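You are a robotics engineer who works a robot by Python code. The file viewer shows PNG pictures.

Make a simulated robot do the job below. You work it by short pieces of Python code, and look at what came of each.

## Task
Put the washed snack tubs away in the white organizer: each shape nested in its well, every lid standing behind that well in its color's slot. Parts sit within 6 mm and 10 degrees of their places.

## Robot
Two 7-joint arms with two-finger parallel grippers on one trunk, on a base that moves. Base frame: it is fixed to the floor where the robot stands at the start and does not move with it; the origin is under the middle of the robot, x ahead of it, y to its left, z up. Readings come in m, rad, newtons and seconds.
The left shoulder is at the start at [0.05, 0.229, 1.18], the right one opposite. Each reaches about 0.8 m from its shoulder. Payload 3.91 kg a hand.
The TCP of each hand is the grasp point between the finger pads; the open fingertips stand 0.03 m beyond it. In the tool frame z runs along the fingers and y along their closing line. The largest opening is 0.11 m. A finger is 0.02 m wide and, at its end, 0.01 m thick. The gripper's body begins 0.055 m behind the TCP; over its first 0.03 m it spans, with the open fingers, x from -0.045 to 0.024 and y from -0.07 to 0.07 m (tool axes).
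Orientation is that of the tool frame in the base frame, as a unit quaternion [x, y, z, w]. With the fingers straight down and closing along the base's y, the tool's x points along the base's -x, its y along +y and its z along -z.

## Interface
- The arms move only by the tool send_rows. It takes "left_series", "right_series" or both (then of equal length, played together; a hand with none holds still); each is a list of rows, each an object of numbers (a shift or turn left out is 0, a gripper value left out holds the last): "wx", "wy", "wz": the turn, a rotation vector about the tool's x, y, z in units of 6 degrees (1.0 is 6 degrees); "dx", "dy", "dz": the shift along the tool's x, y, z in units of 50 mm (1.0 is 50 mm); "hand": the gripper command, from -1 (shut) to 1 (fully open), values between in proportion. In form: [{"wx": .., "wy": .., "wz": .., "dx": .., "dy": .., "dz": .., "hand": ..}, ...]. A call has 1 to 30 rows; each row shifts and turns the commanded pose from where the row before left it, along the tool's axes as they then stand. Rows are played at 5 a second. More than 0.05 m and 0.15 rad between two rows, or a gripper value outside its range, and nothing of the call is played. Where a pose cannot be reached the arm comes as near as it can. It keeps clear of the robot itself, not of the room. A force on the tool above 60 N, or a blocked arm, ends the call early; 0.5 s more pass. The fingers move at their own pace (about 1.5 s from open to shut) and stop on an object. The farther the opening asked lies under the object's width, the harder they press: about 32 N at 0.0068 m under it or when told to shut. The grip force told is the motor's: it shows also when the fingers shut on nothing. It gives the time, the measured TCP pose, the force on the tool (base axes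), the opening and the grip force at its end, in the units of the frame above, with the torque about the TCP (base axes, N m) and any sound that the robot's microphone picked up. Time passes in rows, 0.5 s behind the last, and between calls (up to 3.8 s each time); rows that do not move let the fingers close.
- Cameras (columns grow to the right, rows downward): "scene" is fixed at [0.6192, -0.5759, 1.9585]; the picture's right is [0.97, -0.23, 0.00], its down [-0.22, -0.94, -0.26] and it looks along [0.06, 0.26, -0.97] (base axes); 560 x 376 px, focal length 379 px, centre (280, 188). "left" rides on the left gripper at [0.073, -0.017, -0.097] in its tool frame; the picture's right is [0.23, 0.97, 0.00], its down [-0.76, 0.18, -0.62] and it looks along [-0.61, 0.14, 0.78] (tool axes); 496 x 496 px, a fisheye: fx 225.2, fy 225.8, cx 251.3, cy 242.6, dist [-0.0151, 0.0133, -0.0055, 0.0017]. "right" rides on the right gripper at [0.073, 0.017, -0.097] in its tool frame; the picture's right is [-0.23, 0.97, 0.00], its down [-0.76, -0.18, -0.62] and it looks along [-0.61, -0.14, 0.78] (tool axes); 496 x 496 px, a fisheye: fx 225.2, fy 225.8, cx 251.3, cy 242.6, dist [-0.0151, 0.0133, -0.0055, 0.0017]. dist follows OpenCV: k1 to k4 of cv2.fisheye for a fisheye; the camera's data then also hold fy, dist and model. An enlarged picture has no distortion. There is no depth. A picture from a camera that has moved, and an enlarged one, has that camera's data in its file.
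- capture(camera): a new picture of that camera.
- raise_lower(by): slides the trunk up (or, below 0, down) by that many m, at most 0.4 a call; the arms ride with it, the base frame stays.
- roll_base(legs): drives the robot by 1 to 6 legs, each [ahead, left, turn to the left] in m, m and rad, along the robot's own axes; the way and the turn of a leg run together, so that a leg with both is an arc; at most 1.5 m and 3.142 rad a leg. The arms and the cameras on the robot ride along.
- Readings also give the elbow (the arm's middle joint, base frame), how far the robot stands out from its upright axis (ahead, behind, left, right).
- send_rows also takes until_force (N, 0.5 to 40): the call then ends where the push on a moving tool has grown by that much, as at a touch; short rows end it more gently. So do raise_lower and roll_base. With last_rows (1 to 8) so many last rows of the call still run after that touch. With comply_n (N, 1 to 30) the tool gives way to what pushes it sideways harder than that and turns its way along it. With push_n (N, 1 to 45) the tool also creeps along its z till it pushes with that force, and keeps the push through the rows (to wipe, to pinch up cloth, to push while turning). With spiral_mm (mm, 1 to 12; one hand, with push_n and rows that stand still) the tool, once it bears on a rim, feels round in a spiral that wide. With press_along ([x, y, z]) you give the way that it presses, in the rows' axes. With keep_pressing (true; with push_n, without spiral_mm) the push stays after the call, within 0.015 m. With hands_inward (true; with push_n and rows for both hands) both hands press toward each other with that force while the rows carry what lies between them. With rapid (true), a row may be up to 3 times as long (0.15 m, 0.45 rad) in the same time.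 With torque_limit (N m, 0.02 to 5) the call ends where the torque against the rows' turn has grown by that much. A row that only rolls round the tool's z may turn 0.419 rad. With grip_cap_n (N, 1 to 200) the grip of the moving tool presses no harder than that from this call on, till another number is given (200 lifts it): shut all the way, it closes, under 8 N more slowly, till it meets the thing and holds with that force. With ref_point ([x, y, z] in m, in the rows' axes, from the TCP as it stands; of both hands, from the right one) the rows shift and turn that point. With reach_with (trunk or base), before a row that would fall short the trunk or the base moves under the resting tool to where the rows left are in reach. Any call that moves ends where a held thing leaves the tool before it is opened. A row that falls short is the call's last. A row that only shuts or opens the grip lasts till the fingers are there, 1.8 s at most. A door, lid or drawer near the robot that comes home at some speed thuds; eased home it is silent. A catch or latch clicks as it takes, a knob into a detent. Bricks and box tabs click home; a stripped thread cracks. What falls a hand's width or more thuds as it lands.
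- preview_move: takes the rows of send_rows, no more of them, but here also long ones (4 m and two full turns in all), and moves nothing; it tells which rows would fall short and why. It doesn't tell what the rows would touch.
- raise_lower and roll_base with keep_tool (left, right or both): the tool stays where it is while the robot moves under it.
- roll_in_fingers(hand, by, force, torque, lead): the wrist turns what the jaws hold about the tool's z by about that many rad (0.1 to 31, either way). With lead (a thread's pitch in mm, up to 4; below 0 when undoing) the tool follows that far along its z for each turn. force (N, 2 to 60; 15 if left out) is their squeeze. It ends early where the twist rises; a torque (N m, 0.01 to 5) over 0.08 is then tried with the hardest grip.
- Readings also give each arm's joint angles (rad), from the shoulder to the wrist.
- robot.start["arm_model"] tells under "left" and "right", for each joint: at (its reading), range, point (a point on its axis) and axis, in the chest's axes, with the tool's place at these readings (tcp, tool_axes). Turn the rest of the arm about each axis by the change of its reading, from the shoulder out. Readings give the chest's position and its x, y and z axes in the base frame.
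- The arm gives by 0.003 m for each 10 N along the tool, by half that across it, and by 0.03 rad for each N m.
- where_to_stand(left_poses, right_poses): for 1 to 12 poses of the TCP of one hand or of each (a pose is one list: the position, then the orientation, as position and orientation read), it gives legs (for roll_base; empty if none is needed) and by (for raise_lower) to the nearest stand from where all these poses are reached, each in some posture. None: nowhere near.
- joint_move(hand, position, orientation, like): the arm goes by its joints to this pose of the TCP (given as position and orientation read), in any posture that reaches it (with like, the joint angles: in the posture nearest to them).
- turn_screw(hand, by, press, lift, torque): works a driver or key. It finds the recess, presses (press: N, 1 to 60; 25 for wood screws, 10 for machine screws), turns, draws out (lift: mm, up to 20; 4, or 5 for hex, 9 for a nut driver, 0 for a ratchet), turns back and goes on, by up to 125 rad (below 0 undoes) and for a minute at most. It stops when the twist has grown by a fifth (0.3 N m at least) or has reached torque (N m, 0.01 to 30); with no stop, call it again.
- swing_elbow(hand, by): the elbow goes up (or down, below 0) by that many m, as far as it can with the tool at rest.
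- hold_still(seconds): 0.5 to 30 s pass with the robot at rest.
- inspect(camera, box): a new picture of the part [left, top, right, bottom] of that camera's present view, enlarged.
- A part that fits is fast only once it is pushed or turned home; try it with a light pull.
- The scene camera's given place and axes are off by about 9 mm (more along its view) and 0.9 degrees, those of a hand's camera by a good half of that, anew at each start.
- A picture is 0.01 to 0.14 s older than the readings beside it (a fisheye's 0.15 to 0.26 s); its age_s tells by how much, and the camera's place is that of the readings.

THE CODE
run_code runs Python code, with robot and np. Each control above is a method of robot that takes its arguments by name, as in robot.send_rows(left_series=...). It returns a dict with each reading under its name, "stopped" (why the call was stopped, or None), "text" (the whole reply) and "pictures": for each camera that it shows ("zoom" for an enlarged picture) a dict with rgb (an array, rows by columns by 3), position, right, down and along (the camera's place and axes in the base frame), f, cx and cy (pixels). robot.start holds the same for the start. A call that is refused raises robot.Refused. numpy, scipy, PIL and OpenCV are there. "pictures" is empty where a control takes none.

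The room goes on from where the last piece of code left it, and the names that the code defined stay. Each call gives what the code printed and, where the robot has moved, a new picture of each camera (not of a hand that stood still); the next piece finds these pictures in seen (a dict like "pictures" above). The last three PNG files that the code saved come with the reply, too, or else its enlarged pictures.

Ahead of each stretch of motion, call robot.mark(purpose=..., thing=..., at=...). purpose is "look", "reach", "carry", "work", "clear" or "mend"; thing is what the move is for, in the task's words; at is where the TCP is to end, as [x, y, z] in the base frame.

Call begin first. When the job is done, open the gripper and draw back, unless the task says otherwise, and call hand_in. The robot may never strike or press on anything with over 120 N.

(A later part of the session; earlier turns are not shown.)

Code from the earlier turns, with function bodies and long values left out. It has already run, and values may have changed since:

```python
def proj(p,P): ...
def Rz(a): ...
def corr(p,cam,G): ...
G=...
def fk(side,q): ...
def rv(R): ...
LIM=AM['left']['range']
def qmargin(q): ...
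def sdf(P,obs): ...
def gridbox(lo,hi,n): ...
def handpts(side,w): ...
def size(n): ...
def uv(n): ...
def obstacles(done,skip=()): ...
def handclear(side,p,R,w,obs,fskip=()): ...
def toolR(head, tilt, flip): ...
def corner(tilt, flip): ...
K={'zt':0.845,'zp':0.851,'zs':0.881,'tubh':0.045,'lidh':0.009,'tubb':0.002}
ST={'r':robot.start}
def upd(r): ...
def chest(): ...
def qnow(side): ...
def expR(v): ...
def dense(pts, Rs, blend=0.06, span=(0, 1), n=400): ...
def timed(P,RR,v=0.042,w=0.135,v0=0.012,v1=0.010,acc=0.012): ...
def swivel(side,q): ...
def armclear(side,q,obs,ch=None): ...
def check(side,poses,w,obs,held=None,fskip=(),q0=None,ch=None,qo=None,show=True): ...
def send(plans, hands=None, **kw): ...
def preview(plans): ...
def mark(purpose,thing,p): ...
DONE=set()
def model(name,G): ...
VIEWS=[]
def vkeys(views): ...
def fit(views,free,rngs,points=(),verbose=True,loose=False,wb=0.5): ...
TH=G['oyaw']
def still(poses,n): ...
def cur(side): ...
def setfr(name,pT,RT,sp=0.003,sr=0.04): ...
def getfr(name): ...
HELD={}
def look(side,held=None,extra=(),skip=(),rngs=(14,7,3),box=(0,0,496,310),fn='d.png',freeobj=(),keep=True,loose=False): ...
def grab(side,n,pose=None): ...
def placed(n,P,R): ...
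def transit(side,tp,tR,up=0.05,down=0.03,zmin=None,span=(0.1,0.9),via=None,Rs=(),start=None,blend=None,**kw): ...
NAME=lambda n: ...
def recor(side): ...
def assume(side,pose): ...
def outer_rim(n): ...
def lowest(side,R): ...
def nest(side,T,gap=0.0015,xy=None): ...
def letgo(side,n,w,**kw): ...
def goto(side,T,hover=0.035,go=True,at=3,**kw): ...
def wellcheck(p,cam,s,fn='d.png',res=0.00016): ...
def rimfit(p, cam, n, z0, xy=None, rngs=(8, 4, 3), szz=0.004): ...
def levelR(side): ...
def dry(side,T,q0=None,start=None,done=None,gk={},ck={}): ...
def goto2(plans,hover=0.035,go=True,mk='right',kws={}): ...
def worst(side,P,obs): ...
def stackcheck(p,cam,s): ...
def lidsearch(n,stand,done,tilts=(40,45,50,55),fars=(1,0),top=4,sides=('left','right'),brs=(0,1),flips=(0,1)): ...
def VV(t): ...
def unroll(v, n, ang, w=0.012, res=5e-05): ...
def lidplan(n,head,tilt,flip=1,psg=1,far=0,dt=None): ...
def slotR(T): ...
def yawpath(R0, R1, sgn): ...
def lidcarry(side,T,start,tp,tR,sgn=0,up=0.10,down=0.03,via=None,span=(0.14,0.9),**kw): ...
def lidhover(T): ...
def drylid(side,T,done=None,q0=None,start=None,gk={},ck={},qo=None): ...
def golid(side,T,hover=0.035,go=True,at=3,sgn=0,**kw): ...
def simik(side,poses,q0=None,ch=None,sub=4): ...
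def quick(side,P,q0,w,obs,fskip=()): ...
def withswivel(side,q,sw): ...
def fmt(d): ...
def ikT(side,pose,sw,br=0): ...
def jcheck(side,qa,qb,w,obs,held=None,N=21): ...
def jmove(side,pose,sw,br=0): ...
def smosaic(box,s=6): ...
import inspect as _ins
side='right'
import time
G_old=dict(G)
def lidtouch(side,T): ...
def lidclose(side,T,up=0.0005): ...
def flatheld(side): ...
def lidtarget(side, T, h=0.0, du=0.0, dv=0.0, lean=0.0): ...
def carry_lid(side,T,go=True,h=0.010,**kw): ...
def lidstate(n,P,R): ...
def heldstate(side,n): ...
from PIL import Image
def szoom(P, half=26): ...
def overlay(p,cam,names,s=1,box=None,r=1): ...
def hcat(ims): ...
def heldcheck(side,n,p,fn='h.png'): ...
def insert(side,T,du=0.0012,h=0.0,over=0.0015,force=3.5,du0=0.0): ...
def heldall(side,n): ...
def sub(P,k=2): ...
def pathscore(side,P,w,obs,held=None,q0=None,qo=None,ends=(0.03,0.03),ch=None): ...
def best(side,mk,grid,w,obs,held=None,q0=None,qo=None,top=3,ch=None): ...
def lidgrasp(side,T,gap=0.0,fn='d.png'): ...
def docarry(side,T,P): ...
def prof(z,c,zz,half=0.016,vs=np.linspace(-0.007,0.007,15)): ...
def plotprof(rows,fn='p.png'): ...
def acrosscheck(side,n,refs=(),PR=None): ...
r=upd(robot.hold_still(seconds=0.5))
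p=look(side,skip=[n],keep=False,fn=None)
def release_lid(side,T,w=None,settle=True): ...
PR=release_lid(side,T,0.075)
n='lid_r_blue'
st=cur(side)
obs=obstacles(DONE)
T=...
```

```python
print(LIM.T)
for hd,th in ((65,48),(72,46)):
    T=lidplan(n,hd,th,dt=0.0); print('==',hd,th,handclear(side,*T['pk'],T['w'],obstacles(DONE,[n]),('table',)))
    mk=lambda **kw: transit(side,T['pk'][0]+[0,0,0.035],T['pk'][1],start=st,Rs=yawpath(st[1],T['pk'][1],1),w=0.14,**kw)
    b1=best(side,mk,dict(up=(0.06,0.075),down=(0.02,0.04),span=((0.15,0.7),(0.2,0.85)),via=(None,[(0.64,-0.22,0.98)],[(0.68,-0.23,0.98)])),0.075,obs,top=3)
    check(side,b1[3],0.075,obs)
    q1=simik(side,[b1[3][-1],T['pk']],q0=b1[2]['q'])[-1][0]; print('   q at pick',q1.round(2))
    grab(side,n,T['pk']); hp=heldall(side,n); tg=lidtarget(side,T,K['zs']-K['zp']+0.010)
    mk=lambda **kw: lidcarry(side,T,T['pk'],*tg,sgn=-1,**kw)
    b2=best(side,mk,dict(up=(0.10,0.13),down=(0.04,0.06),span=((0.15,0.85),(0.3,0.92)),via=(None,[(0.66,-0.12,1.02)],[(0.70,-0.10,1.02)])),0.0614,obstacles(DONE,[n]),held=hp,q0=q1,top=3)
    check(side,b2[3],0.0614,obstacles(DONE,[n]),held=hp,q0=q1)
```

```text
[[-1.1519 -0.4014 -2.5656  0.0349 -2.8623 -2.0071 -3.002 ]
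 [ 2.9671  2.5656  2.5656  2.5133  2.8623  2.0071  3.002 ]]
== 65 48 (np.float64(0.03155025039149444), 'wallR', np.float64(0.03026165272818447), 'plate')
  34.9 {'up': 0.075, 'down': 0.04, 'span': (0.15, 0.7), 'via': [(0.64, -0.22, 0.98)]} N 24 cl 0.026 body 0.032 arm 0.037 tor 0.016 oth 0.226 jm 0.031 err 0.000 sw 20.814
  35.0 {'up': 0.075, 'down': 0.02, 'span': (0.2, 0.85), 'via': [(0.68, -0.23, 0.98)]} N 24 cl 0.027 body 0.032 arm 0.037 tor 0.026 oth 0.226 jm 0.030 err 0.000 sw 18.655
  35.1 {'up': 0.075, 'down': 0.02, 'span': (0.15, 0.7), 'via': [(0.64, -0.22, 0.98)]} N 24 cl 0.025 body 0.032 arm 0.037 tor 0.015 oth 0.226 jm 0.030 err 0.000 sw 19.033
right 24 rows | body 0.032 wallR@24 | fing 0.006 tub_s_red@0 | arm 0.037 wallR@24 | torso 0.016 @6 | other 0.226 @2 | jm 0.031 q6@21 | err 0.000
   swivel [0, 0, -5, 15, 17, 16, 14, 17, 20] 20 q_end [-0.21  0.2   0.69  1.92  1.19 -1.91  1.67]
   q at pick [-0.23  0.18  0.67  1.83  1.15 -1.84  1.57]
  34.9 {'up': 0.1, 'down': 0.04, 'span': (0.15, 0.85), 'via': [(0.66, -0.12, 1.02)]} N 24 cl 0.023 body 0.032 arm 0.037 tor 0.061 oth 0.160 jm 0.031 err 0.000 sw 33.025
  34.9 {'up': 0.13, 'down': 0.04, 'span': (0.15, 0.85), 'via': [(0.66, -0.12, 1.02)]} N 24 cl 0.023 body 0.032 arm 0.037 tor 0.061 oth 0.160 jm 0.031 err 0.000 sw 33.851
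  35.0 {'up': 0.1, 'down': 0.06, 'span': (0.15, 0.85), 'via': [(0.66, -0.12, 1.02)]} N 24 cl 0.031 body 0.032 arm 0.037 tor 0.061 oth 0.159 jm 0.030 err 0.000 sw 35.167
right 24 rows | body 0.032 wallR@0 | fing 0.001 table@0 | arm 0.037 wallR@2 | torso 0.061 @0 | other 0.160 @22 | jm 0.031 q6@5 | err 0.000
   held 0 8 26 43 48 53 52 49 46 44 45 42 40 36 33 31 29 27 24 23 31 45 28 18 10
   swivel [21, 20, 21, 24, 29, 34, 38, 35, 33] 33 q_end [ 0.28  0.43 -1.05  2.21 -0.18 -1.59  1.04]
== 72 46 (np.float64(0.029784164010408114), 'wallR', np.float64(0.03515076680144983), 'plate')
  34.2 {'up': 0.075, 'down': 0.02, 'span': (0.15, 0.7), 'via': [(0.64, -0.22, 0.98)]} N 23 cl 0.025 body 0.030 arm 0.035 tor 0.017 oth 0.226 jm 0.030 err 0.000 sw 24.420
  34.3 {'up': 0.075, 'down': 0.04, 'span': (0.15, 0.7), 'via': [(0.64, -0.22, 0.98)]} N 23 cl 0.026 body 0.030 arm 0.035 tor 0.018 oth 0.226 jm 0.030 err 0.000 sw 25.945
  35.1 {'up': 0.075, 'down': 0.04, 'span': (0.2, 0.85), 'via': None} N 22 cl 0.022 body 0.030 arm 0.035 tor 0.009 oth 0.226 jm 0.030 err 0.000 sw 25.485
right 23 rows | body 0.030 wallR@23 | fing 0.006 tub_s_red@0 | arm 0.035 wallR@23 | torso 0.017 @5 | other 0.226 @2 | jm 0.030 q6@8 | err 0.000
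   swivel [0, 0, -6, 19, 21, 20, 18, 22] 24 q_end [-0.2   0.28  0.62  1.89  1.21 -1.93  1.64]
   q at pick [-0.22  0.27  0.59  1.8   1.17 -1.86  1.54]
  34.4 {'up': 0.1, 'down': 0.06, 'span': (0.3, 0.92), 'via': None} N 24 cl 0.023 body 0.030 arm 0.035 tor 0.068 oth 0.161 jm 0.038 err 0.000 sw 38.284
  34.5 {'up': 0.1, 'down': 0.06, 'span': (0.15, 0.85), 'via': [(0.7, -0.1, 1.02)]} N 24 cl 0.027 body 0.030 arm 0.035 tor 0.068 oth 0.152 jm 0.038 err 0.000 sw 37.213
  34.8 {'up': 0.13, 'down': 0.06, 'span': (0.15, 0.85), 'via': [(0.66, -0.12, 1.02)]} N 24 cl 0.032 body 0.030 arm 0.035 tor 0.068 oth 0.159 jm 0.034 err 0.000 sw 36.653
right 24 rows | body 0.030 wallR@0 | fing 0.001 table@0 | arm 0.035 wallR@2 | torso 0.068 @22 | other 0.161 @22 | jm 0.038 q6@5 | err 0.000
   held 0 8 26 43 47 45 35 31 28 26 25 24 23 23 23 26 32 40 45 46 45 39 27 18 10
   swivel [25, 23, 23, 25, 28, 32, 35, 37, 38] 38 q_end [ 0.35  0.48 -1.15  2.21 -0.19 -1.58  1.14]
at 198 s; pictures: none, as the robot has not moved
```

```python
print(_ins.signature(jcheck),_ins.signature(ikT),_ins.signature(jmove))
Pup=timed(*dense([st[0],st[0]+[0,0,0.03],st[0]+[0,-0.0,0.06]],[st[1],st[1]],n=60),v=0.03,acc=0.009,v0=0.008,v1=0.012)
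qu=simik(side,Pup)[-1][0]; print(len(Pup),qu.round(2))
for hd,th in ((55,48),(65,48),(60,50)):
  T=lidplan(n,hd,th,dt=0.0)
  for hov in (0.035,0.06):
    for sw in (35,45,55):
        pose=(T['pk'][0]+[0,0,hov],T['pk'][1]); qb=ikT(side,pose,sw); print('==',hd,th,hov,sw,np.round(qb,2))
        jcheck(side,qu,qb,0.075,obs,None)
```

```text
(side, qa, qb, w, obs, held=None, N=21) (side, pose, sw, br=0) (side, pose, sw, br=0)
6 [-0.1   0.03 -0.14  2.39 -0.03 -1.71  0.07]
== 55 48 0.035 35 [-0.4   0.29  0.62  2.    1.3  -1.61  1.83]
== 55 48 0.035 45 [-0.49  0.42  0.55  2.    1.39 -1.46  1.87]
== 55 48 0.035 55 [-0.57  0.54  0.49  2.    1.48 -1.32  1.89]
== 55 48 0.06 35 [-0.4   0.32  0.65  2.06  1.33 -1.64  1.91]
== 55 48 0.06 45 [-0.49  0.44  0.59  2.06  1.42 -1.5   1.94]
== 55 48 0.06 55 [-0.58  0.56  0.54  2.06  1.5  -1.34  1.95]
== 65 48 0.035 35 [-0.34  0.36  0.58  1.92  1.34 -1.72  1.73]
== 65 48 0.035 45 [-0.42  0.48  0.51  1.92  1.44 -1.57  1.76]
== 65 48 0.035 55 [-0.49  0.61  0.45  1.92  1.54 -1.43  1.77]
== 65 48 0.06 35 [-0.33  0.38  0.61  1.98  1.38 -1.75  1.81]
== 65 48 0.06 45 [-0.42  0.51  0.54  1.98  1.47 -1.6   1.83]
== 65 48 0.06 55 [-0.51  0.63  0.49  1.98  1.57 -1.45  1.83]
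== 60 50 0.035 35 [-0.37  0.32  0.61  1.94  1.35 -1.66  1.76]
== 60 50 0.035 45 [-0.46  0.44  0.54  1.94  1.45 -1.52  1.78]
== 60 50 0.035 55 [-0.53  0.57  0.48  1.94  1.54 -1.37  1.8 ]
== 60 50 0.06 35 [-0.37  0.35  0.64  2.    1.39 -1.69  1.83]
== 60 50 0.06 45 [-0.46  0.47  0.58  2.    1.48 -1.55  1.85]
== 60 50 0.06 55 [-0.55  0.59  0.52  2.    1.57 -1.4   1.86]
at 198 s; pictures: none, as the robot has not moved
```

```python
for hd,th in ((55,48),(65,48)):
  T=lidplan(n,hd,th,dt=0.0)
  for hov in (0.035,0.07):
    for sw in (35,45):
        pose=(T['pk'][0]+[0,0,hov],T['pk'][1]); qb=ikT(side,pose,sw); print('==',hd,th,hov,sw,jcheck(side,qu,qb,0.075,obs,None))
def fkT(side,q):
    c,Rc=chest(); p,R,_,_=fk(side,q); return Rc@p+c,Rc@R
for f in np.linspace(0,1,11):
    p_,R_=fkT(side,qu+(qb-qu)*f); print(p_,handclear(side,p_,R_,0.075,obs))
```

```text
== 55 48 0.035 35 {'arm': np.float64(0.050091503692977365), 'hand': np.float64(0.040696113145973566), 'fing': np.float64(-0.0104038812820757), 'held': 9, 'tor': np.float64(0.027581213741749613), 'jm': np.float64(0.12722482888940245), 'dev': np.float64(0.047590817488366674), 'sink': np.float64(0.018536423161298277)}
== 55 48 0.035 45 {'arm': np.float64(0.05009471789405866), 'hand': np.float64(0.035669512632362226), 'fing': np.float64(-0.015723630455352175), 'held': 9, 'tor': np.float64(0.027581213741749613), 'jm': np.float64(0.12722482888940245), 'dev': np.float64(0.0536455695955481), 'sink': np.float64(0.023305485960807282)}
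== 55 48 0.07 35 {'arm': np.float64(0.05009669833338164), 'hand': np.float64(0.04506951382027307), 'fing': np.float64(-0.0032804174965656574), 'held': 9, 'tor': np.float64(0.027581213741749613), 'jm': np.float64(0.12722482888940245), 'dev': np.float64(0.04876844566721791), 'sink': np.float64(0.033112409864936965)}
== 55 48 0.07 45 {'arm': np.float64(0.05009992934198586), 'hand': np.float64(0.04507321320816509), 'fing': np.float64(-0.004641768351737054), 'held': 9, 'tor': np.float64(0.027581213741749613), 'jm': np.float64(0.12722482888940245), 'dev': np.float64(0.05504278453498557), 'sink': np.float64(0.038915609482270797)}
== 65 48 0.035 35 {'arm': np.float64(0.03646987052472654), 'hand': np.float64(0.03145056218238656), 'fing': np.float64(-0.01734391938053581), 'held': 9, 'tor': np.float64(0.027581213741749613), 'jm': np.float64(0.12722482888940245), 'dev': np.float64(0.051838369791130615), 'sink': np.float64(0.022958146680981284)}
== 65 48 0.035 45 {'arm': np.float64(0.03647317211734073), 'hand': np.float64(0.0314542770622273), 'fing': np.float64(-0.022063472916640903), 'held': 9, 'tor': np.float64(0.027581213741749613), 'jm': np.float64(0.12722482888940245), 'dev': np.float64(0.058131160556775564), 'sink': np.float64(0.0280174915822895)}
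== 65 48 0.07 35 {'arm': np.float64(0.036475087686797344), 'hand': np.float64(0.03145735691269618), 'fing': np.float64(-0.0031966448092219935), 'held': 9, 'tor': np.float64(0.027581213741749613), 'jm': np.float64(0.12722482888940245), 'dev': np.float64(0.05383967575829297), 'sink': np.float64(0.03810365457917009)}
== 65 48 0.07 45 {'arm': np.float64(0.03647842241716963), 'hand': np.float64(0.031460988599744714), 'fing': np.float64(-0.00886353727218895), 'held': 9, 'tor': np.float64(0.027581213741749613), 'jm': np.float64(0.12722482888940245), 'dev': np.float64(0.0603029363768309), 'sink': np.float64(0.04403703489554911)}
[ 0.6237 -0.1008  0.9823] (np.float64(0.09639305605249943), 'tub_s_blue', np.float64(0.03314654547517548), 'lid_s_blue')
[ 0.6147 -0.1099  0.9587] (np.float64(0.0735905317432822), 'tub_s_blue', np.float64(0.017194209485531683), 'tub_s_orange')
[ 0.604  -0.1205  0.9391] (np.float64(0.056756204400173704), 'tub_s_blue', np.float64(-0.005091377772459715), 'tub_s_red')
[ 0.5924 -0.1324  0.9237] (np.float64(0.047125875722355506), 'tub_s_blue', np.float64(-0.0016320374232820234), 'tub_s_red')
[ 0.5805 -0.1453  0.9131] (np.float64(0.04633731538326401), 'tub_s_blue', np.float64(-0.005433957237045206), 'tub_s_orange')
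[ 0.5689 -0.1593  0.9072] (np.float64(0.05092209083069647), 'tub_s_orange', np.float64(-0.008863537272188839), 'tub_s_yellow')
[ 0.5583 -0.1741  0.9063] (np.float64(0.05853967740003517), 'lid_r_blue', np.float64(-0.006235577501517309), 'tub_s_orange')
[ 0.549  -0.1897  0.9102] (np.float64(0.06800411483439549), 'lid_r_blue', np.float64(0.008516375800799211), 'tub_s_red')
[ 0.5413 -0.206   0.9188] (np.float64(0.07492306700141775), 'lid_r_blue', np.float64(0.021698568419938443), 'lid_r_blue')
[ 0.5352 -0.223   0.9322] (np.float64(0.0588623065186225), 'wallR', np.float64(0.03913573828212052), 'lid_r_blue')
[ 0.5307 -0.2406  0.9501] (np.float64(0.031460988599744825), 'wallR', np.float64(0.06264570500636082), 'tub_s_red')
at 198 s; pictures: none, as the robot has not moved
```

```python
src20='''
def toolR3(head,tilt,roll): return toolR(np.radians(head),np.radians(tilt),0)@Rz(np.radians(roll))
def hpr(R):
    z=R[:,2]; head=np.degrees(np.arctan2(z[1],z[0])); tilt=np.degrees(np.arccos(-z[2])); D=toolR3(head,tilt,0).T@R
    return np.array([head,tilt,np.degrees(np.arctan2(D[1,0],D[0,0]))])
def quickscore(side,P,w,obs,held,q0,ends):
    qs=simik(side,P,q0,sub=2); f,b=handpts(side,w); f=f[::2]; X=f if held is None else np.vstack([f,held[::2]]); cl=cb=arm=tor=jm=1; err=0; j4=1
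    for (p,R),(q,e) in zip(P,qs):
        a=armclear(side,q,obs); arm=min(arm,a[0]); tor=min(tor,a[2]); m=qmargin(q); j4=min(j4,m[3]); m[3]=1; jm=min(jm,m.min()); err=max(err,e)
        cb=min(cb,(sdf(b[:,:3]@R.T+p,obs)-b[:,3:]).min())
        if any(np.linalg.norm((p-e[0])[:2])<0.002 and np.linalg.norm(rv(R.T@e[1]))<0.02 and p[2]-e[0][2]<0.12 for e in (P[0],P[-1])): continue
        d=sdf(X@R.T+p,obs).min(); e=min(np.linalg.norm(p-x[0])+0.1*np.linalg.norm(rv(R.T@x[1])) for x in (P[0],P[-1]))
        cl=min(cl,d/min(1,max(0.25,e/0.06)))
    s=dict(N=len(P)-1,cl=cl,body=cb,arm=arm,tor=tor,jm=jm,j4=j4,err=err,sw=swivel(side,qs[-1][0]),q=qs[-1][0])
    s['pen']=max(0,0.024-cl)*2000+max(0,0.02-cb)*1000+max(0,0.035-arm)*1000+max(0,0.02-tor)*300+max(0,0.16-jm)*150+max(0,0.1-j4)*100+err*1000
    return s
def optpath(side,st,tg,sgn,w,obs,held=None,q0=None,iters=120,seed=0,x0=None,swt=None,sig=1.0):
    # up, down, span0, span1, via offset (3), turn offsets at 1/3 and 2/3 (3 each)
    rng=np.random.default_rng(seed); R1,R2=yawpath(st[1],tg[1],sgn)
    obs=[o for o in obs if o[0] not in ('poles','sheet')] if side=='right' else obs
    def mk(x):
        a=st[0]+[0,0,x[0]]; b=tg[0]+[0,0,x[1]]; Rs=[expR(x[7:10])@R1,expR(x[10:13])@R2]
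        return transit(side,*tg,start=st,up=x[0],down=x[1],via=[(a+b)/2+x[4:7]],Rs=Rs,span=(x[2],x[3]),w=0.14,blend=[0.05,0.15,0.05])
    def f(x):
        P=mk(x); s=quickscore(side,P,w,obs,held,q0,None)
        return s['N']+s['pen']+(0 if swt is None else 0.15*max(0,abs(s['sw']-swt[0])-swt[1]))+8*np.linalg.norm(x[4:7])+1.5*np.linalg.norm(x[7:])+15*(x[0]+x[1]),s,P
    x=np.array([0.09,0.05,0.15,0.88]+[0]*9,float)
    if x0 is not None: x[:len(x0)]=x0
    sd=np.array([0.015,0.015,0.05,0.05,0.025,0.025,0.015]+[0.15]*6)*sig; lo=np.array([0.03,0.02,0.04,0.6]+[-0.2]*3+[-1]*6); hi=np.array([0.2,0.14,0.4,0.97]+[0.2]*3+[1]*6)
    bs=f(x)
    for i in range(iters):
        y=np.clip(x+sd*rng.normal(size=13)*(rng.random(13)<0.4)*(1 if i<iters*0.6 else 0.5),lo,hi); c=f(y)
        if c[0]<bs[0]: x,bs=y,c
    print('  %.1f'%bs[0],x.round(2),' '.join('%s %.3f'%(k,v) if k!='N' else 'N %d'%v for k,v in bs[1].items() if k!='q'),bs[1]['q'].round(2))
    return x,bs[1],bs[2]
'''
exec(src20)
t0=time.time()
T=lidplan(n,62,48,dt=0.0)
o1=optpath(side,st,(T['pk'][0]+[0,0,0.035],T['pk'][1]),1,0.075,obs,x0=[0.075,0.03,0.18,0.85,0.06,-0.05,0],swt=(35,10),iters=200)
print(time.time()-t0)
check(side,o1[2],0.075,obs);
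```

```text
42.7 [ 0.05  0.02  0.18  0.85  0.02 -0.05 -0.01  0.27 -0.03  0.13  0.07  0.13  0.3 ] N 24 cl 0.026 body 0.035 arm 0.040 tor 0.022 jm 0.050 j4 0.156 err 0.000 sw 24.288 pen 16.428 [-0.26  0.22  0.68  1.95  1.22 -1.83  1.72]
45.83687424659729
right 24 rows | body 0.035 wallR@24 | fing 0.006 tub_s_red@0 | arm 0.040 wallR@24 | torso 0.022 @7 | other 0.227 @1 | jm 0.030 q6@15 | err 0.000
   swivel [0, 2, -1, 1, 18, 27, 22, 19, 22] 22 q_end [-0.25  0.2   0.69  1.95  1.2  -1.86  1.71]
at 198 s; pictures: none, as the robot has not moved
```

```python
print([round(q[5],2) for q,e in simik(side,o1[2])])
fm=lambda d:' '.join('%s %.3f'%kv for kv in d.items())
for via,hp_ in (((0.63,-0.22,0.985),(10,36,0)),((0.63,-0.24,0.985),(15,38,30)),((0.61,-0.23,0.985),(15,40,40)),((0.62,-0.23,0.985),(20,42,70))):
    Rv=toolR3(*hp_); Pa=transit(side,np.array(via),Rv,start=st,up=0.065,down=0,span=(0.3,1.0),v1=0.015)
    qa,_=check(side,Pa,0.075,obs)
    for hd,hov,sw in ((55,0.04,42),(62,0.04,42)):
        T=lidplan(n,hd,48,dt=0.0); qb=ikT(side,(T['pk'][0]+[0,0,hov],T['pk'][1]),sw); print('   ==',hd,hov,sw,fm(jcheck(side,qa,qb,0.075,obs,None)))
```

```text
[np.float64(-1.47), np.float64(-1.5), np.float64(-1.57), np.float64(-1.64), np.float64(-1.72), np.float64(-1.79), np.float64(-1.86), np.float64(-1.93), np.float64(-1.97), np.float64(-1.97), np.float64(-1.97), np.float64(-1.97), np.float64(-1.97), np.float64(-1.97), np.float64(-1.97), np.float64(-1.98), np.float64(-1.96), np.float64(-1.95), np.float64(-1.94), np.float64(-1.92), np.float64(-1.9), np.float64(-1.89), np.float64(-1.89), np.float64(-1.88), np.float64(-1.86)]
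right 8 rows | body 0.037 tub_s_blue@0 | fing 0.006 tub_s_red@0 | arm 0.114 tub_s_blue@0 | torso 0.026 @0 | other 0.226 @2 | jm 0.125 q4@4 | err 0.000
   swivel [0, 1, 13] 17 q_end [-0.11  0.25  0.3   2.29  0.52 -1.62 -0.24]
   == 55 0.04 42 arm 0.050 hand 0.045 fing 0.013 held 9.000 tor 0.072 jm 0.225 dev 0.019 sink 0.000
   == 62 0.04 42 arm 0.040 hand 0.035 fing 0.012 held 9.000 tor 0.072 jm 0.225 dev 0.020 sink 0.001
right 8 rows | body 0.037 tub_s_blue@0 | fing 0.006 tub_s_red@0 | arm 0.114 tub_s_blue@0 | torso 0.026 @0 | other 0.226 @2 | jm 0.127 q4@4 | err 0.000
   swivel [0, 2, 6] 7 q_end [-0.04  0.11  0.48  2.24  0.56 -1.7  -0.01]
   == 55 0.04 42 arm 0.050 hand 0.045 fing 0.018 held 9.000 tor 0.052 jm 0.276 dev 0.015 sink 0.000
   == 62 0.04 42 arm 0.040 hand 0.035 fing 0.017 held 9.000 tor 0.052 jm 0.276 dev 0.016 sink 0.000
right 9 rows | body 0.037 tub_s_blue@0 | fing 0.006 tub_s_red@0 | arm 0.114 tub_s_blue@0 | torso 0.026 @0 | other 0.226 @2 | jm 0.109 q4@4 | err 0.000
   swivel [0, 1, 3, 4] 4 q_end [-0.09  0.02  0.53  2.31  0.56 -1.69  0.1 ]
   == 55 0.04 42 arm 0.050 hand 0.045 fing 0.020 held 9.000 tor 0.034 jm 0.200 dev 0.014 sink 0.000
   == 62 0.04 42 arm 0.040 hand 0.035 fing 0.019 held 9.000 tor 0.034 jm 0.200 dev 0.016 sink 0.000
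right 12 rows | body 0.037 tub_s_blue@0 | fing 0.006 tub_s_red@0 | arm 0.114 tub_s_blue@0 | torso 0.005 @9 | other 0.226 @2 | jm 0.122 q4@4 | err 0.000
   swivel [0, 2, -1, -6, -7] -7 q_end [ 0.04 -0.12  0.64  2.26  0.52 -1.8   0.38]
   == 55 0.04 42 arm 0.050 hand 0.045 fing 0.025 held 9.000 tor 0.014 jm 0.210 dev 0.012 sink 0.000
   == 62 0.04 42 arm 0.040 hand 0.035 fing 0.024 held 9.000 tor 0.014 jm 0.210 dev 0.013 sink 0.000
at 198 s; pictures: none, as the robot has not moved
```

```python
T=TR=lidplan(n,58,48,dt=0.0); hov=(T['pk'][0]+[0,0,0.04],T['pk'][1])
Pa=transit(side,np.array((0.63,-0.255,0.985)),toolR3(15,38,35),start=st,up=0.07,down=0,span=(0.32,1.0),v1=0.015)
qa,_=check(side,Pa,0.075,obs); qb=ikT(side,hov,42); print(fm(jcheck(side,qa,qb,0.075,obs,None)))
q1=simik(side,[hov,T['pk']],q0=qb)[-1][0]; print(q1.round(2),armclear(side,q1,obs))
grab(side,n,T['pk']); hp=heldall(side,n); tg=lidtarget(side,T,K['zs']-K['zp']+0.010)
o2=optpath(side,T['pk'],tg,-1,0.0614,obstacles(DONE,[n]),held=hp,q0=q1,x0=[0.11,0.05,0.2,0.9,0.03,0,0.01],iters=100)
check(side,o2[2]+[lidtarget(side,T,0.007)],0.0614,obstacles(DONE,[n]),held=hp,q0=q1);
```

```text
right 9 rows | body 0.037 tub_s_blue@0 | fing 0.006 tub_s_red@0 | arm 0.114 tub_s_blue@0 | torso 0.026 @0 | other 0.226 @2 | jm 0.119 q4@4 | err 0.000
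   swivel [0, 1, 4, 5] 5 q_end [-0.01  0.1   0.53  2.21  0.57 -1.73  0.02]
arm 0.046 hand 0.041 fing 0.019 held 9.000 tor 0.052 jm 0.281 dev 0.014 sink 0.000
[-0.44  0.37  0.52  1.89  1.35 -1.49  1.73] (np.float64(0.04564724408493541), 'wallR', np.float64(0.09262189857288332))
  26.7 [0.11 0.04 0.18 0.93 0.03 0.   0.01 0.   0.   0.03 0.   0.   0.09] N 24 cl 0.025 body 0.032 arm 0.046 tor 0.073 jm 0.316 j4 0.103 err 0.000 sw 39.534 pen 0.002 [ 0.37  0.47 -1.15  2.21 -0.13 -1.6   1.14]
right 25 rows | body 0.018 tub_r_blue@25 | fing 0.001 table@0 | arm 0.046 wallR@3 | torso 0.073 @24 | other 0.162 @22 | jm 0.103 q4@17 | err 0.000
   held 0 8 25 43 51 57 55 49 42 36 31 29 27 26 25 27 28 25 25 30 39 34 26 18 10 -5
   swivel [42, 41, 41, 43, 44, 44, 42, 40, 39] 39 q_end [ 0.34  0.49 -1.17  2.13 -0.17 -1.51  1.17]
at 198 s; pictures: none, as the robot has not moved
```

```python
if preview({side:Pa})=='every row is in reach':
    mark('reach',NAME(n),T['pk'][0]); r=send({side:Pa})
    d=jcheck(side,qnow(side),qb,0.075,obs,None); print(fm(d))
    if not r['stopped'] and d['fing']>0.012 and d['arm']>0.03:
        r=jmove(side,hov,42); r=upd(robot.hold_still(seconds=0.5)); p=look(side,freeobj=[n])
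```

```text
preview: every row is in reach
t 200.0 stopped: None chest [0.2553 0.1118 1.2696] ["right joints allow a turn about the tool's z of: [0.524, -4.189]"]
  right p [ 0.63   -0.256   0.9838] F [1.0, -1.0, -0.4] open 0.0747 grip 0.0 q [-0.016  0.098  0.539  2.208  0.578 -1.717  0.017] sw 6 elbow [ 0.3039 -0.1605  0.9639]
   off right [-0.0144 -1.0311 -1.2   ] mm [ 0.22 -0.18 -0.09] deg
arm 0.045 hand 0.040 fing 0.019 held 9.000 tor 0.052 jm 0.290 dev 0.014 sink 0.000
t 202.7 stopped: None chest [0.2555 0.112  1.2694] []
  right p [ 0.5283 -0.2395  0.92  ] F [-0.3, -0.5, -0.4] open 0.0747 grip 0.0 q [-0.454  0.412  0.565  2.     1.388 -1.538  1.85 ] sw 43 elbow [ 0.1781 -0.2477  1.0119]
   off [-0.7262  0.1171 -0.0563] [-0.25  0.23 -0.14]
v46(r) n586 0.31px; 
  tool [ 0.5298 -0.2391  0.921 ] vs reading [ 1.2102 -0.2205  0.6872] mm [ 0.04 -0.13 -0.1 ] deg
at 203 s; pictures: scene, right, d.png
```

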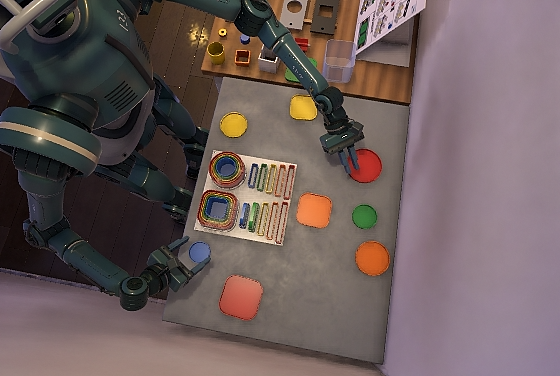

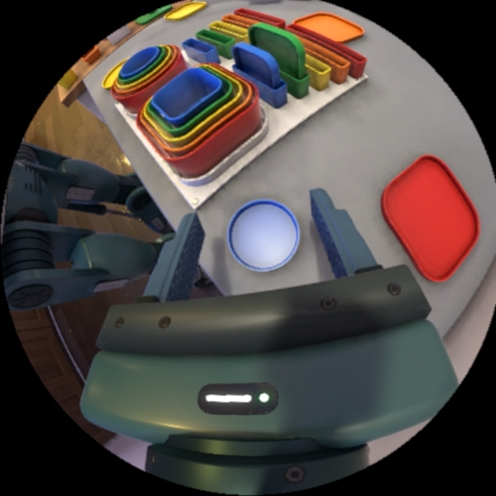

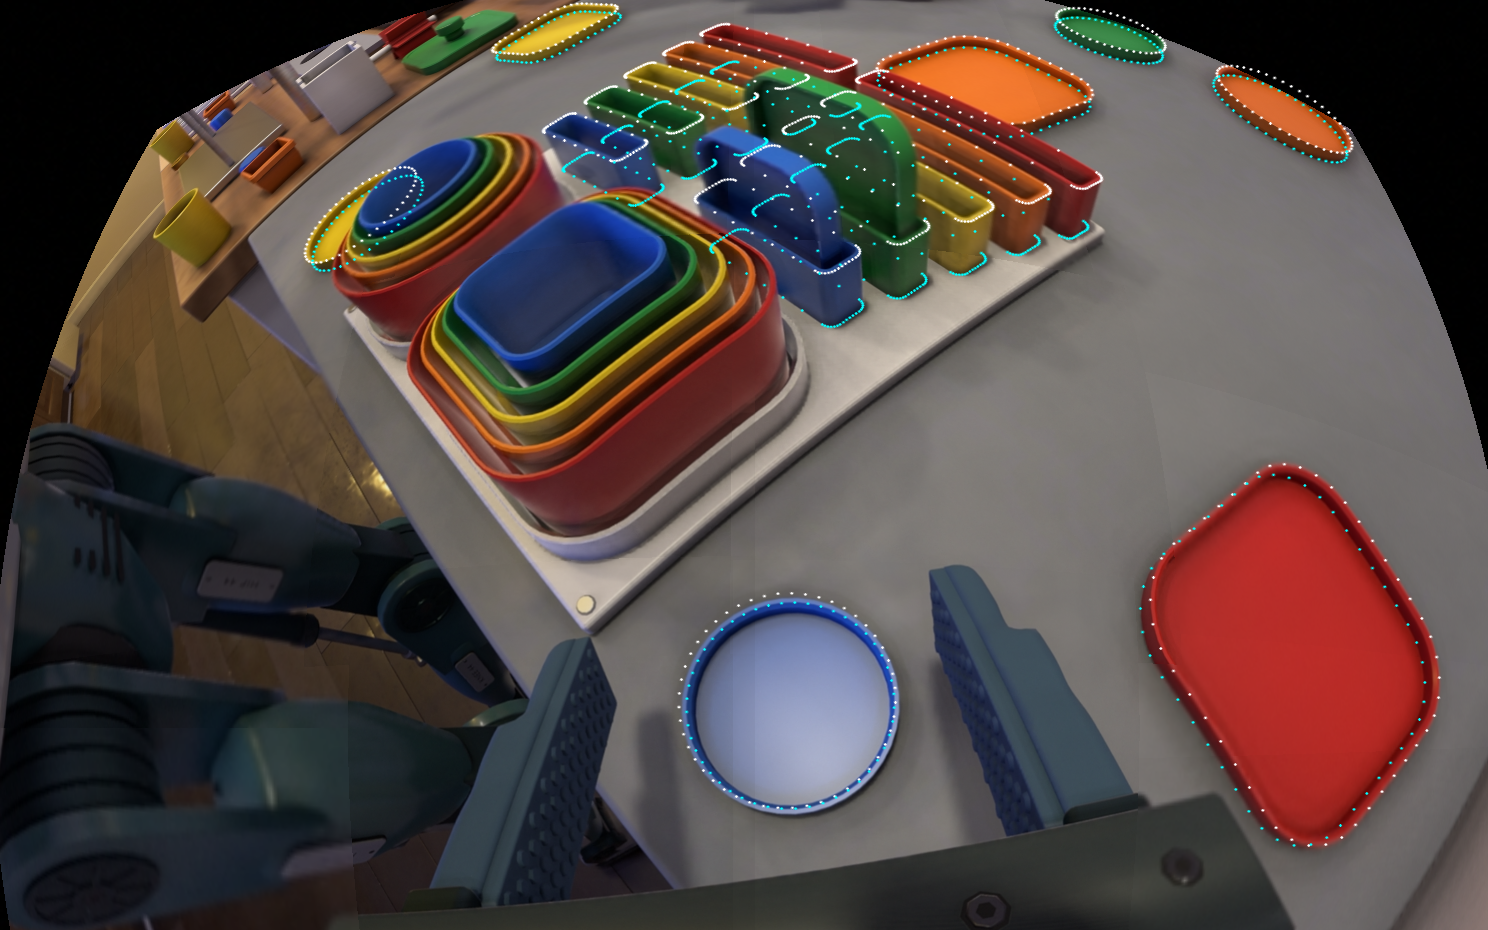

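```python
print(G[n+'.x'],G[n+'.y'],G_old[n+'.x'],G_old[n+'.y'])
VIEWS[-1][2].remove(n)
G[n+'.x'],G[n+'.y']=0.40693,G_old[n+'.y']
fit([VIEWS[-1]],vkeys([VIEWS[-1]]),(4,3)); recor(side); print(cur(side)[0])
def crop_overlay(p,cam,names,S=760):
    U=proj(corr(p,cam,G),model(names[0],G)); c=(U.min(0)+U.max(0))/2; hw=max(np.ptp(U,axis=0))/2+40
    return overlay(p,cam,names,s=S/(2*hw),box=(max(c[0]-hw,0),max(c[1]-hw,0),c[0]+hw,c[1]+hw),r=1.3)
z=szoom(np.r_[uv(n),0.855],20)
Image.fromarray(hcat([crop_overlay(p,side,[n]),crop_overlay(z,'scene',[n])])).save('h.png')
```

```text
0.40811748487052696 -0.4159690432306087 0.40759245973332325 -0.41731793846886744
v46(r) n539 0.31px; 
[ 0.5298 -0.2392  0.921 ]
at 203 s; pictures: h.png
```

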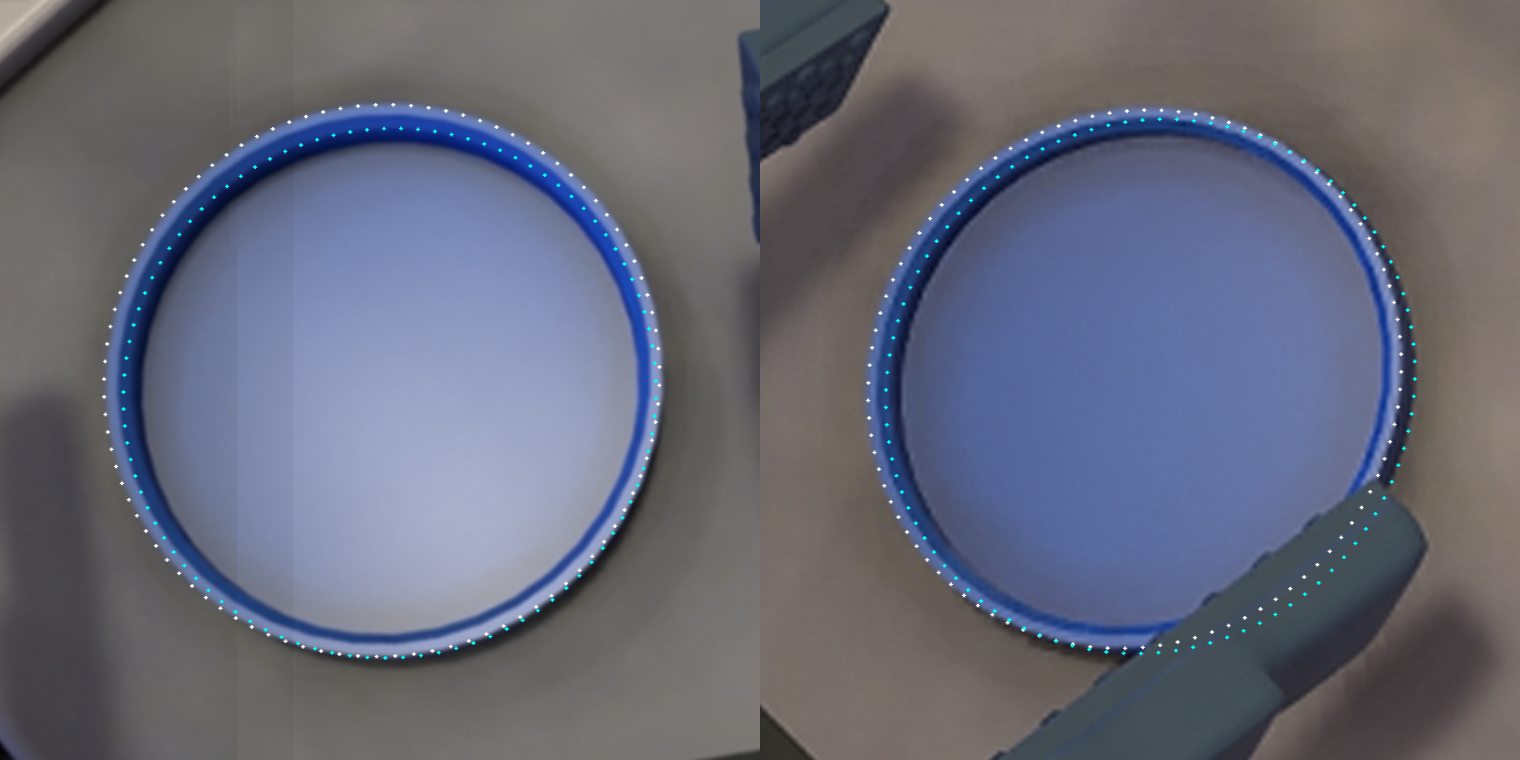

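```python
src18='''
def lidgrasp(side,T,gap=0.0,fn='d.png',dofit=True):
    n=T['n']; T.update(lidplan(n,*T['args'])); tp,tR=T['pk']; p,R=cur(side)
    tp=tp+[0,0,gap-(0.001 if T['grip']=='span' else 0)]
    P=timed(*dense([p,tp+[0,0,0.55*(p[2]-tp[2])],tp],[R,tR],blend=0.012,span=(0,0.5),n=100),v=0.010,acc=0.002,v0=0.005,v1=0.0015)
    mark('reach',NAME(n),tp); N=len(P)-1
    r=send({side:still(P,2)},{side:{N+1:0.0}})
    print('   opening',r[side+'_opening'],'lid',2*size(n)[0])
    r=upd(robot.hold_still(seconds=0.5)); print('   mean F',Rz(-TH)@r[side+'_mean force'])
    p=look(side,skip=[n],keep=False,fn=None); grab(side,n)
    po,Ro=HELD[side]
    if T['grip']=='span': po[1]=G['fy0']
    if dofit:
        pt,Rt=cur(side); hn=n+'_g'; ks=setfr(hn,pt+Rt@po,Rt@Ro); ks=[k for k in ks if k[-3:] not in ('.rx','.ry')]
        fit([(p,side,[hn])],ks,(10,5,3)); P,Rr=getfr(hn); print('   lid change',np.array([G[k] for k in ks]).round(4)*1000,np.array([fit.sd[k] for k in ks])*1000)
        P[2]=(P[2]+K['zt'])/2; HELD[side]=(Rt.T@(P-pt),Rt.T@Rr)
    T['H0']=HELD[side]; T['gview']=p
    pt,Rt=cur(side); po,Ro=HELD[side]; setfr(n+'_h',pt+Rt@po,Rt@Ro); Image.fromarray(crop_overlay(p,side,[n+'_h'])).save('h.png')
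    print('   corner rel lid',(Ro.T@(corner(np.radians(T['args'][1]),1)-po)*1000).round(1),'in hand',po); return p
'''
exec(src18)
p=lidgrasp(side,T,gap=-0.0003,dofit=False)
```

```text
t 206.0 stopped: None chest [0.2554 0.1119 1.2694] ["right joints allow a turn about the tool's z of: [1.396, -4.712]"]
  right p [ 0.5285 -0.2398  0.8774] F [-0.7, -0.5, 0.4] open 0.0602 grip 31.9 q [-0.449  0.375  0.518  1.881  1.36  -1.48   1.721] sw 43 elbow [ 0.1762 -0.2343  1.0053]
   off right [-0.4392 -0.3038 -1.3563] mm [ 0.29 -0.25 -0.11] deg
   opening 0.0602 lid 0.06142746170055963
   mean F [-0.0529 -0.0548 -0.01  ]
v47(r) n294 0.25px; 
  tool [ 0.5286 -0.2387  0.8785] vs reading [0.1435 1.1318 1.1031] mm [ 0.03 -0.09 -0.02] deg
   corner rel lid [ 0.1  0.7 -0.4] in hand [-0.0106  0.0003  0.0289]
at 207 s; pictures: scene, right, h.png
```

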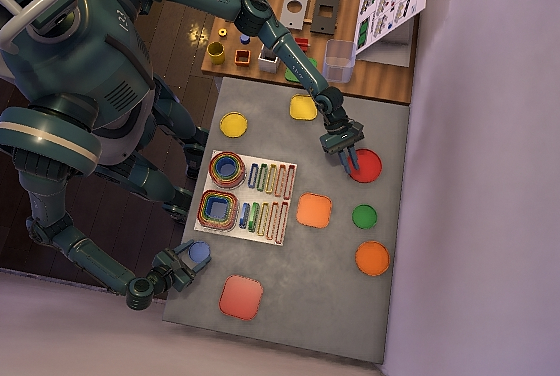

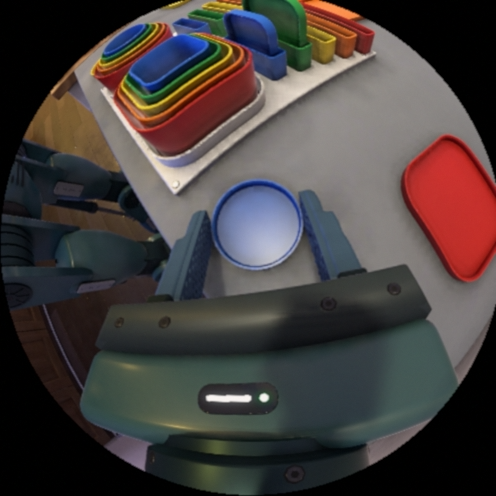

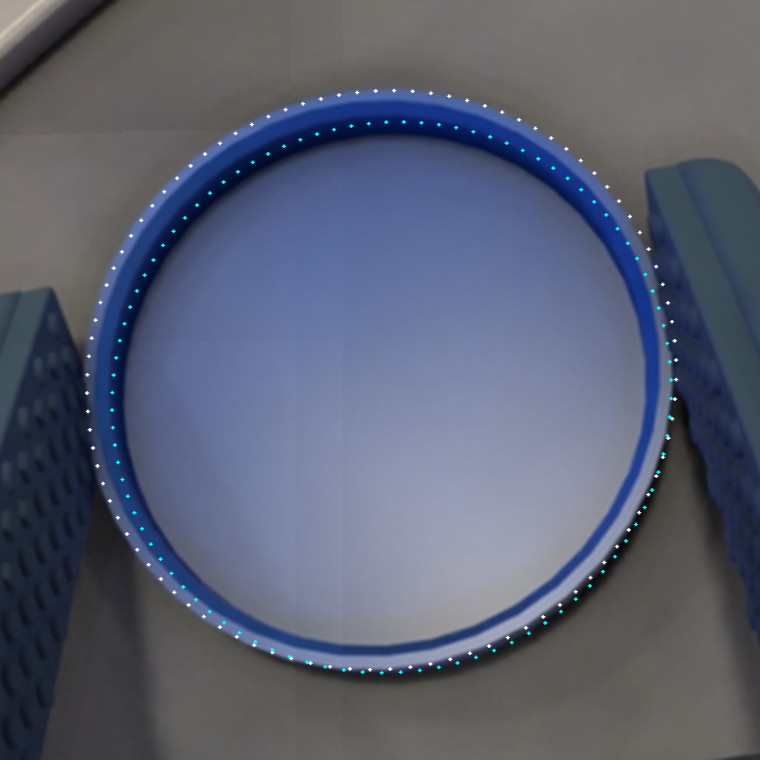

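```python
def plancarry(side,T,sgn,x0=None,iters=40,du=-0.0008,h=0.0,swt=None,sig=1.0):
    n=T['n']; hp=heldall(side,n); tg=lidtarget(side,T,K['zs']-K['zp']+0.010,du=du); w=ST['r'][side+'_opening']; ob=obstacles(DONE,[n])
    o=optpath(side,cur(side),tg,sgn,w,ob,held=hp,x0=x0,iters=iters,swt=swt,sig=sig)
    check(side,o[2]+[lidtarget(side,T,h,du=du)],w,ob,held=hp); return o
o=plancarry(side,T,-1,x0=o2[0],iters=25,h=0.008)
if o[1]['pen']<3: r=docarry(side,T,o[2]); z=acrosscheck(side,n,refs=('r_green',))
```

```text
26.1 [ 0.11  0.05  0.11  0.95  0.04  0.    0.01 -0.15  0.08  0.03  0.    0.    0.09] N 23 cl 0.032 body 0.030 arm 0.045 tor 0.075 jm 0.278 j4 0.118 err 0.000 sw 43.725 pen 0.003 [ 0.44  0.5  -1.21  2.21 -0.08 -1.61  1.2 ]
right 24 rows | body 0.019 tub_r_blue@24 | fing -0.000 table@0 | arm 0.045 wallR@0 | torso 0.075 @22 | other 0.160 @21 | jm 0.118 q4@16 | err 0.000
   held -0 9 26 43 49 55 56 51 45 38 34 32 32 33 36 34 32 33 40 47 39 27 18 10 -6
   swivel [43, 42, 44, 47, 47, 47, 44, 43, 43] 43 q_end [ 0.41  0.51 -1.23  2.14 -0.13 -1.52  1.23]
  preview: every row is in reach
t 211.8 stopped: None chest [0.2559 0.1122 1.2687] ["right joints allow a turn about the tool's z of: [1.745, -5.585]"]
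  right p [0.6205 0.0217 0.9387] F [-0.3, -1.0, -0.7] open 0.0602 grip 32.0 q [ 0.431  0.501 -1.203  2.211 -0.086 -1.609  1.197] sw 43 elbow [ 0.4098 -0.2599  1.0143]
   off right [-1.8492 -0.6294 -2.5663] mm [0.01 0.35 0.11] deg
v47(r) n150 0.36px; 
  tool [0.6208 0.0221 0.9392] vs reading [0.3073 0.381  0.4609] mm [-0.02 -0.01  0.  ] deg
lid_r_blue: centre du -2.4 dv -0.2 dz 35.3 mm | lean 0.3 yaw 0.1 deg | foot du -2.6
lid_r_blue: centre du -2.4 dv -0.2 dz 35.3 mm | lean 0.3 yaw 0.1 deg | foot du -2.6
at 212 s; pictures: scene, right, h.png, p.png
```

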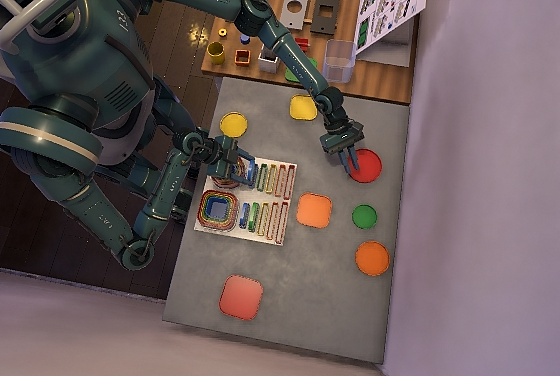

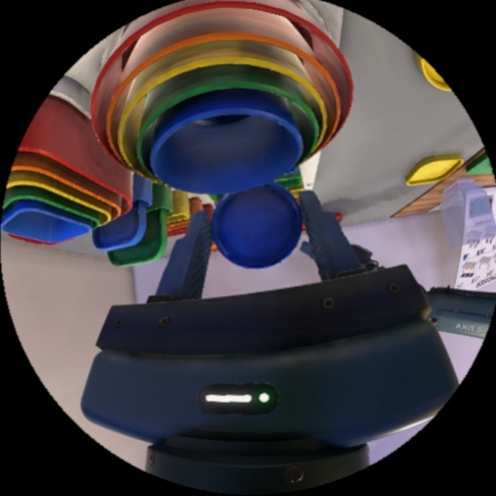

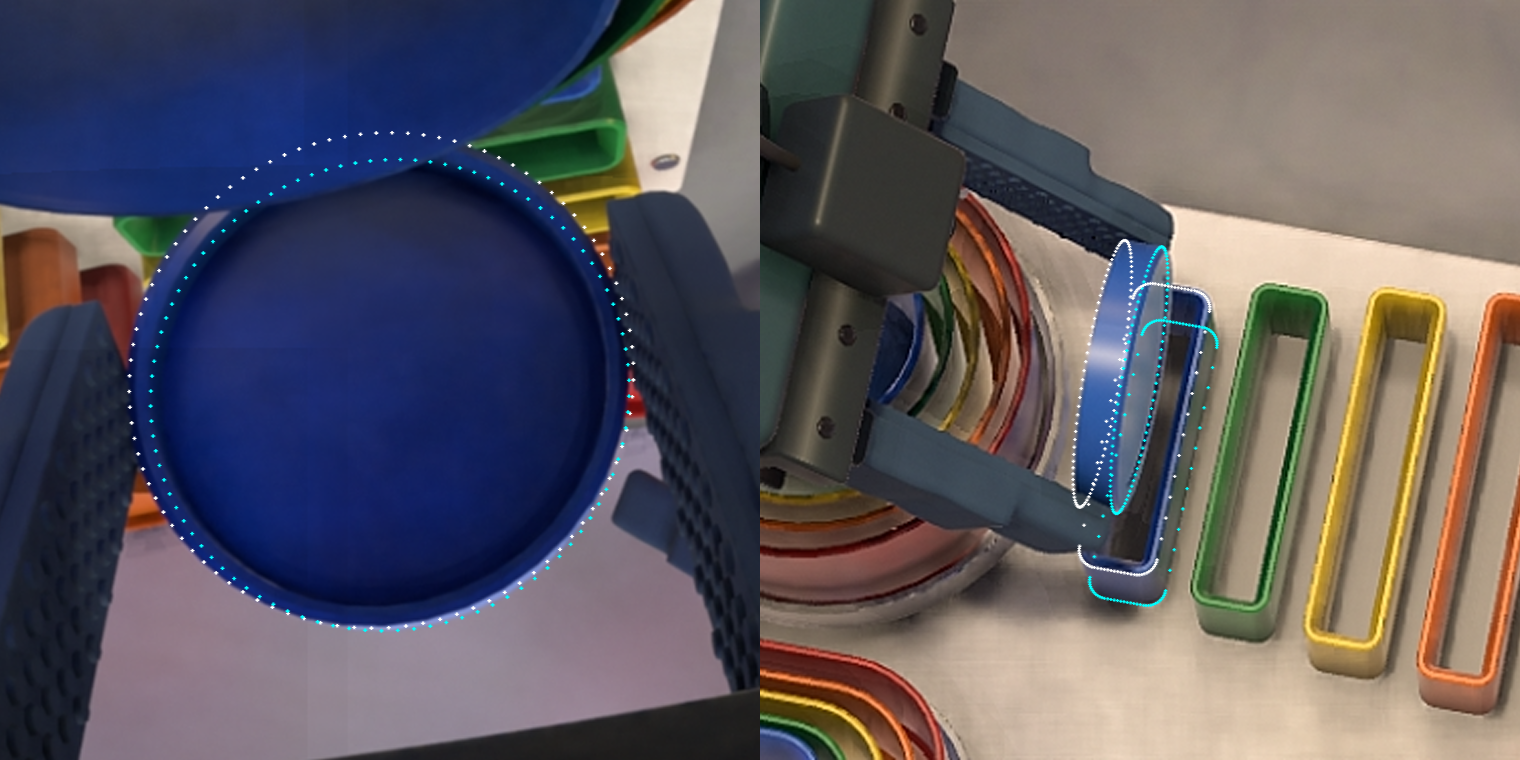

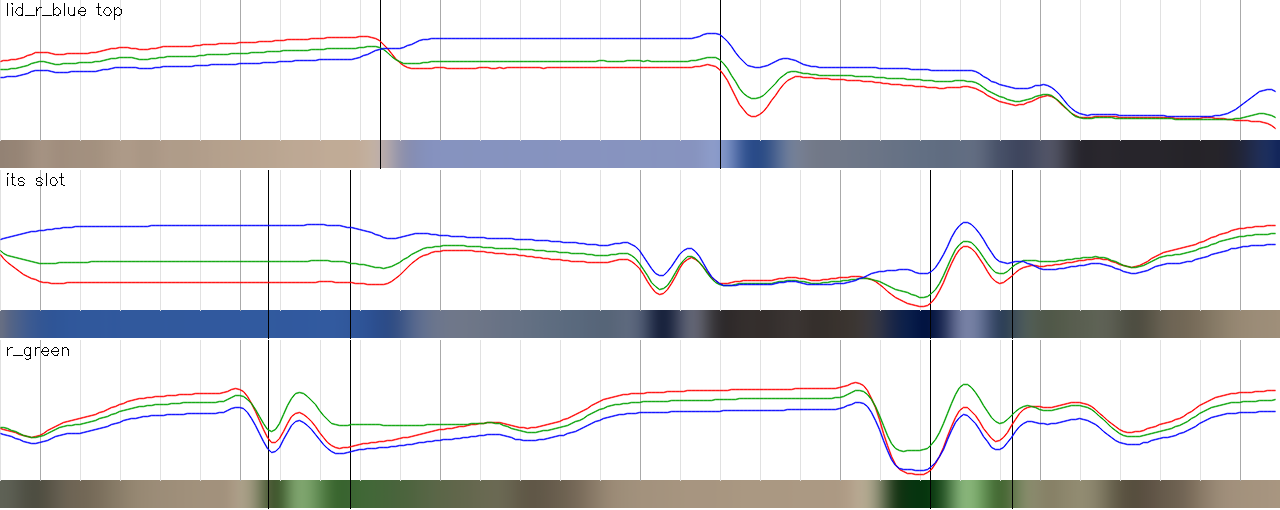

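```python
def fingergap(side,T,h,du,w):
    tp,tR=lidtarget(side,T,h,du); n=T['n']
    f=np.vstack([gridbox((G['fx0']-.0098,w/2,.0),(G['fx0']+.0098,w/2+.010,G['fz']),(21,6,16))]); f=np.vstack([f,f*[1,-1,1]])
    ob=obstacles(DONE,[n]); d=sdf(f@tR.T+tp,ob); return round(d.min()*1000,1),ob[d.min(0).argmin()][0]
for h in (0.003,0.004,0.005,0.006,0.007): print(h,fingergap(side,T,h,-0.0011,0.060),fingergap(side,T,h,-0.0011,0.072),handclear(side,*lidtarget(side,T,h,-0.0011),0.06,obstacles(DONE,[n]))[:2])
h=next(h for h in np.arange(0.002,0.012,0.0005) if fingergap(side,T,h,-0.0011,0.060)[0]>=1.8); print(h)
r=insert(side,T,du=-0.0011,du0=-0.0011,h=h,over=0.0,force=4.5)
r=upd(robot.hold_still(seconds=0.5)); print('mean F',Rz(-TH)@r['right_mean force'],'M',Rz(-TH)@r['right_moment'])
p=look(side,skip=[n],keep=False,fn=None); heldcheck(side,n,p)
```

```text
0.003 (np.float64(-2.9), 'slot_r_blue') (np.float64(0.3), 'slot_r_blue') (np.float64(0.013753960393766862), 'tub_r_blue')
0.004 (np.float64(-2.2), 'slot_r_blue') (np.float64(0.3), 'slot_r_blue') (np.float64(0.014753960393766863), 'tub_r_blue')
0.005 (np.float64(-1.7), 'slot_r_blue') (np.float64(0.3), 'slot_r_blue') (np.float64(0.015753960393766864), 'tub_r_blue')
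0.006 (np.float64(-1.3), 'slot_r_blue') (np.float64(0.3), 'slot_r_blue') (np.float64(0.016753960393766865), 'tub_r_blue')
0.007 (np.float64(-0.7), 'slot_r_blue') (np.float64(0.5), 'slot_r_blue') (np.float64(0.017753960393766866), 'tub_r_blue')
0.011000000000000001
t 214.0 stopped: None chest [0.2559 0.1121 1.2687] ["right joints allow a turn about the tool's z of: [1.745, -5.585]"]
  right p [0.6211 0.0212 0.9158] F [0.0, -0.4, 0.5] open 0.0602 grip 31.7 q [ 0.4    0.508 -1.222  2.152 -0.133 -1.532  1.22 ] sw 43 elbow [ 0.4024 -0.2592  1.0117]
   off right [-0.9089 -1.1197  1.0334] mm [ 0.11 -0.15  0.1 ] deg
lid_r_blue: centre du -1.7 dv -0.7 dz 12.5 mm | lean 0.0 yaw 0.0 deg | foot du -1.7
mean F [ 0.2042 -0.3046 -0.07  ] M [-0.0238 -0.0209  0.    ]
v48(r) n89 0.57px; 
  tool [0.6207 0.0223 0.9165] vs reading [-0.3633  1.0064  0.7499] mm [-0.12  0.06  0.03] deg
lid_r_blue: centre du -2.4 dv 0.0 dz 12.8 mm | lean -0.1 yaw 0.1 deg | foot du -2.3
at 215 s; pictures: scene, right, h.png
```

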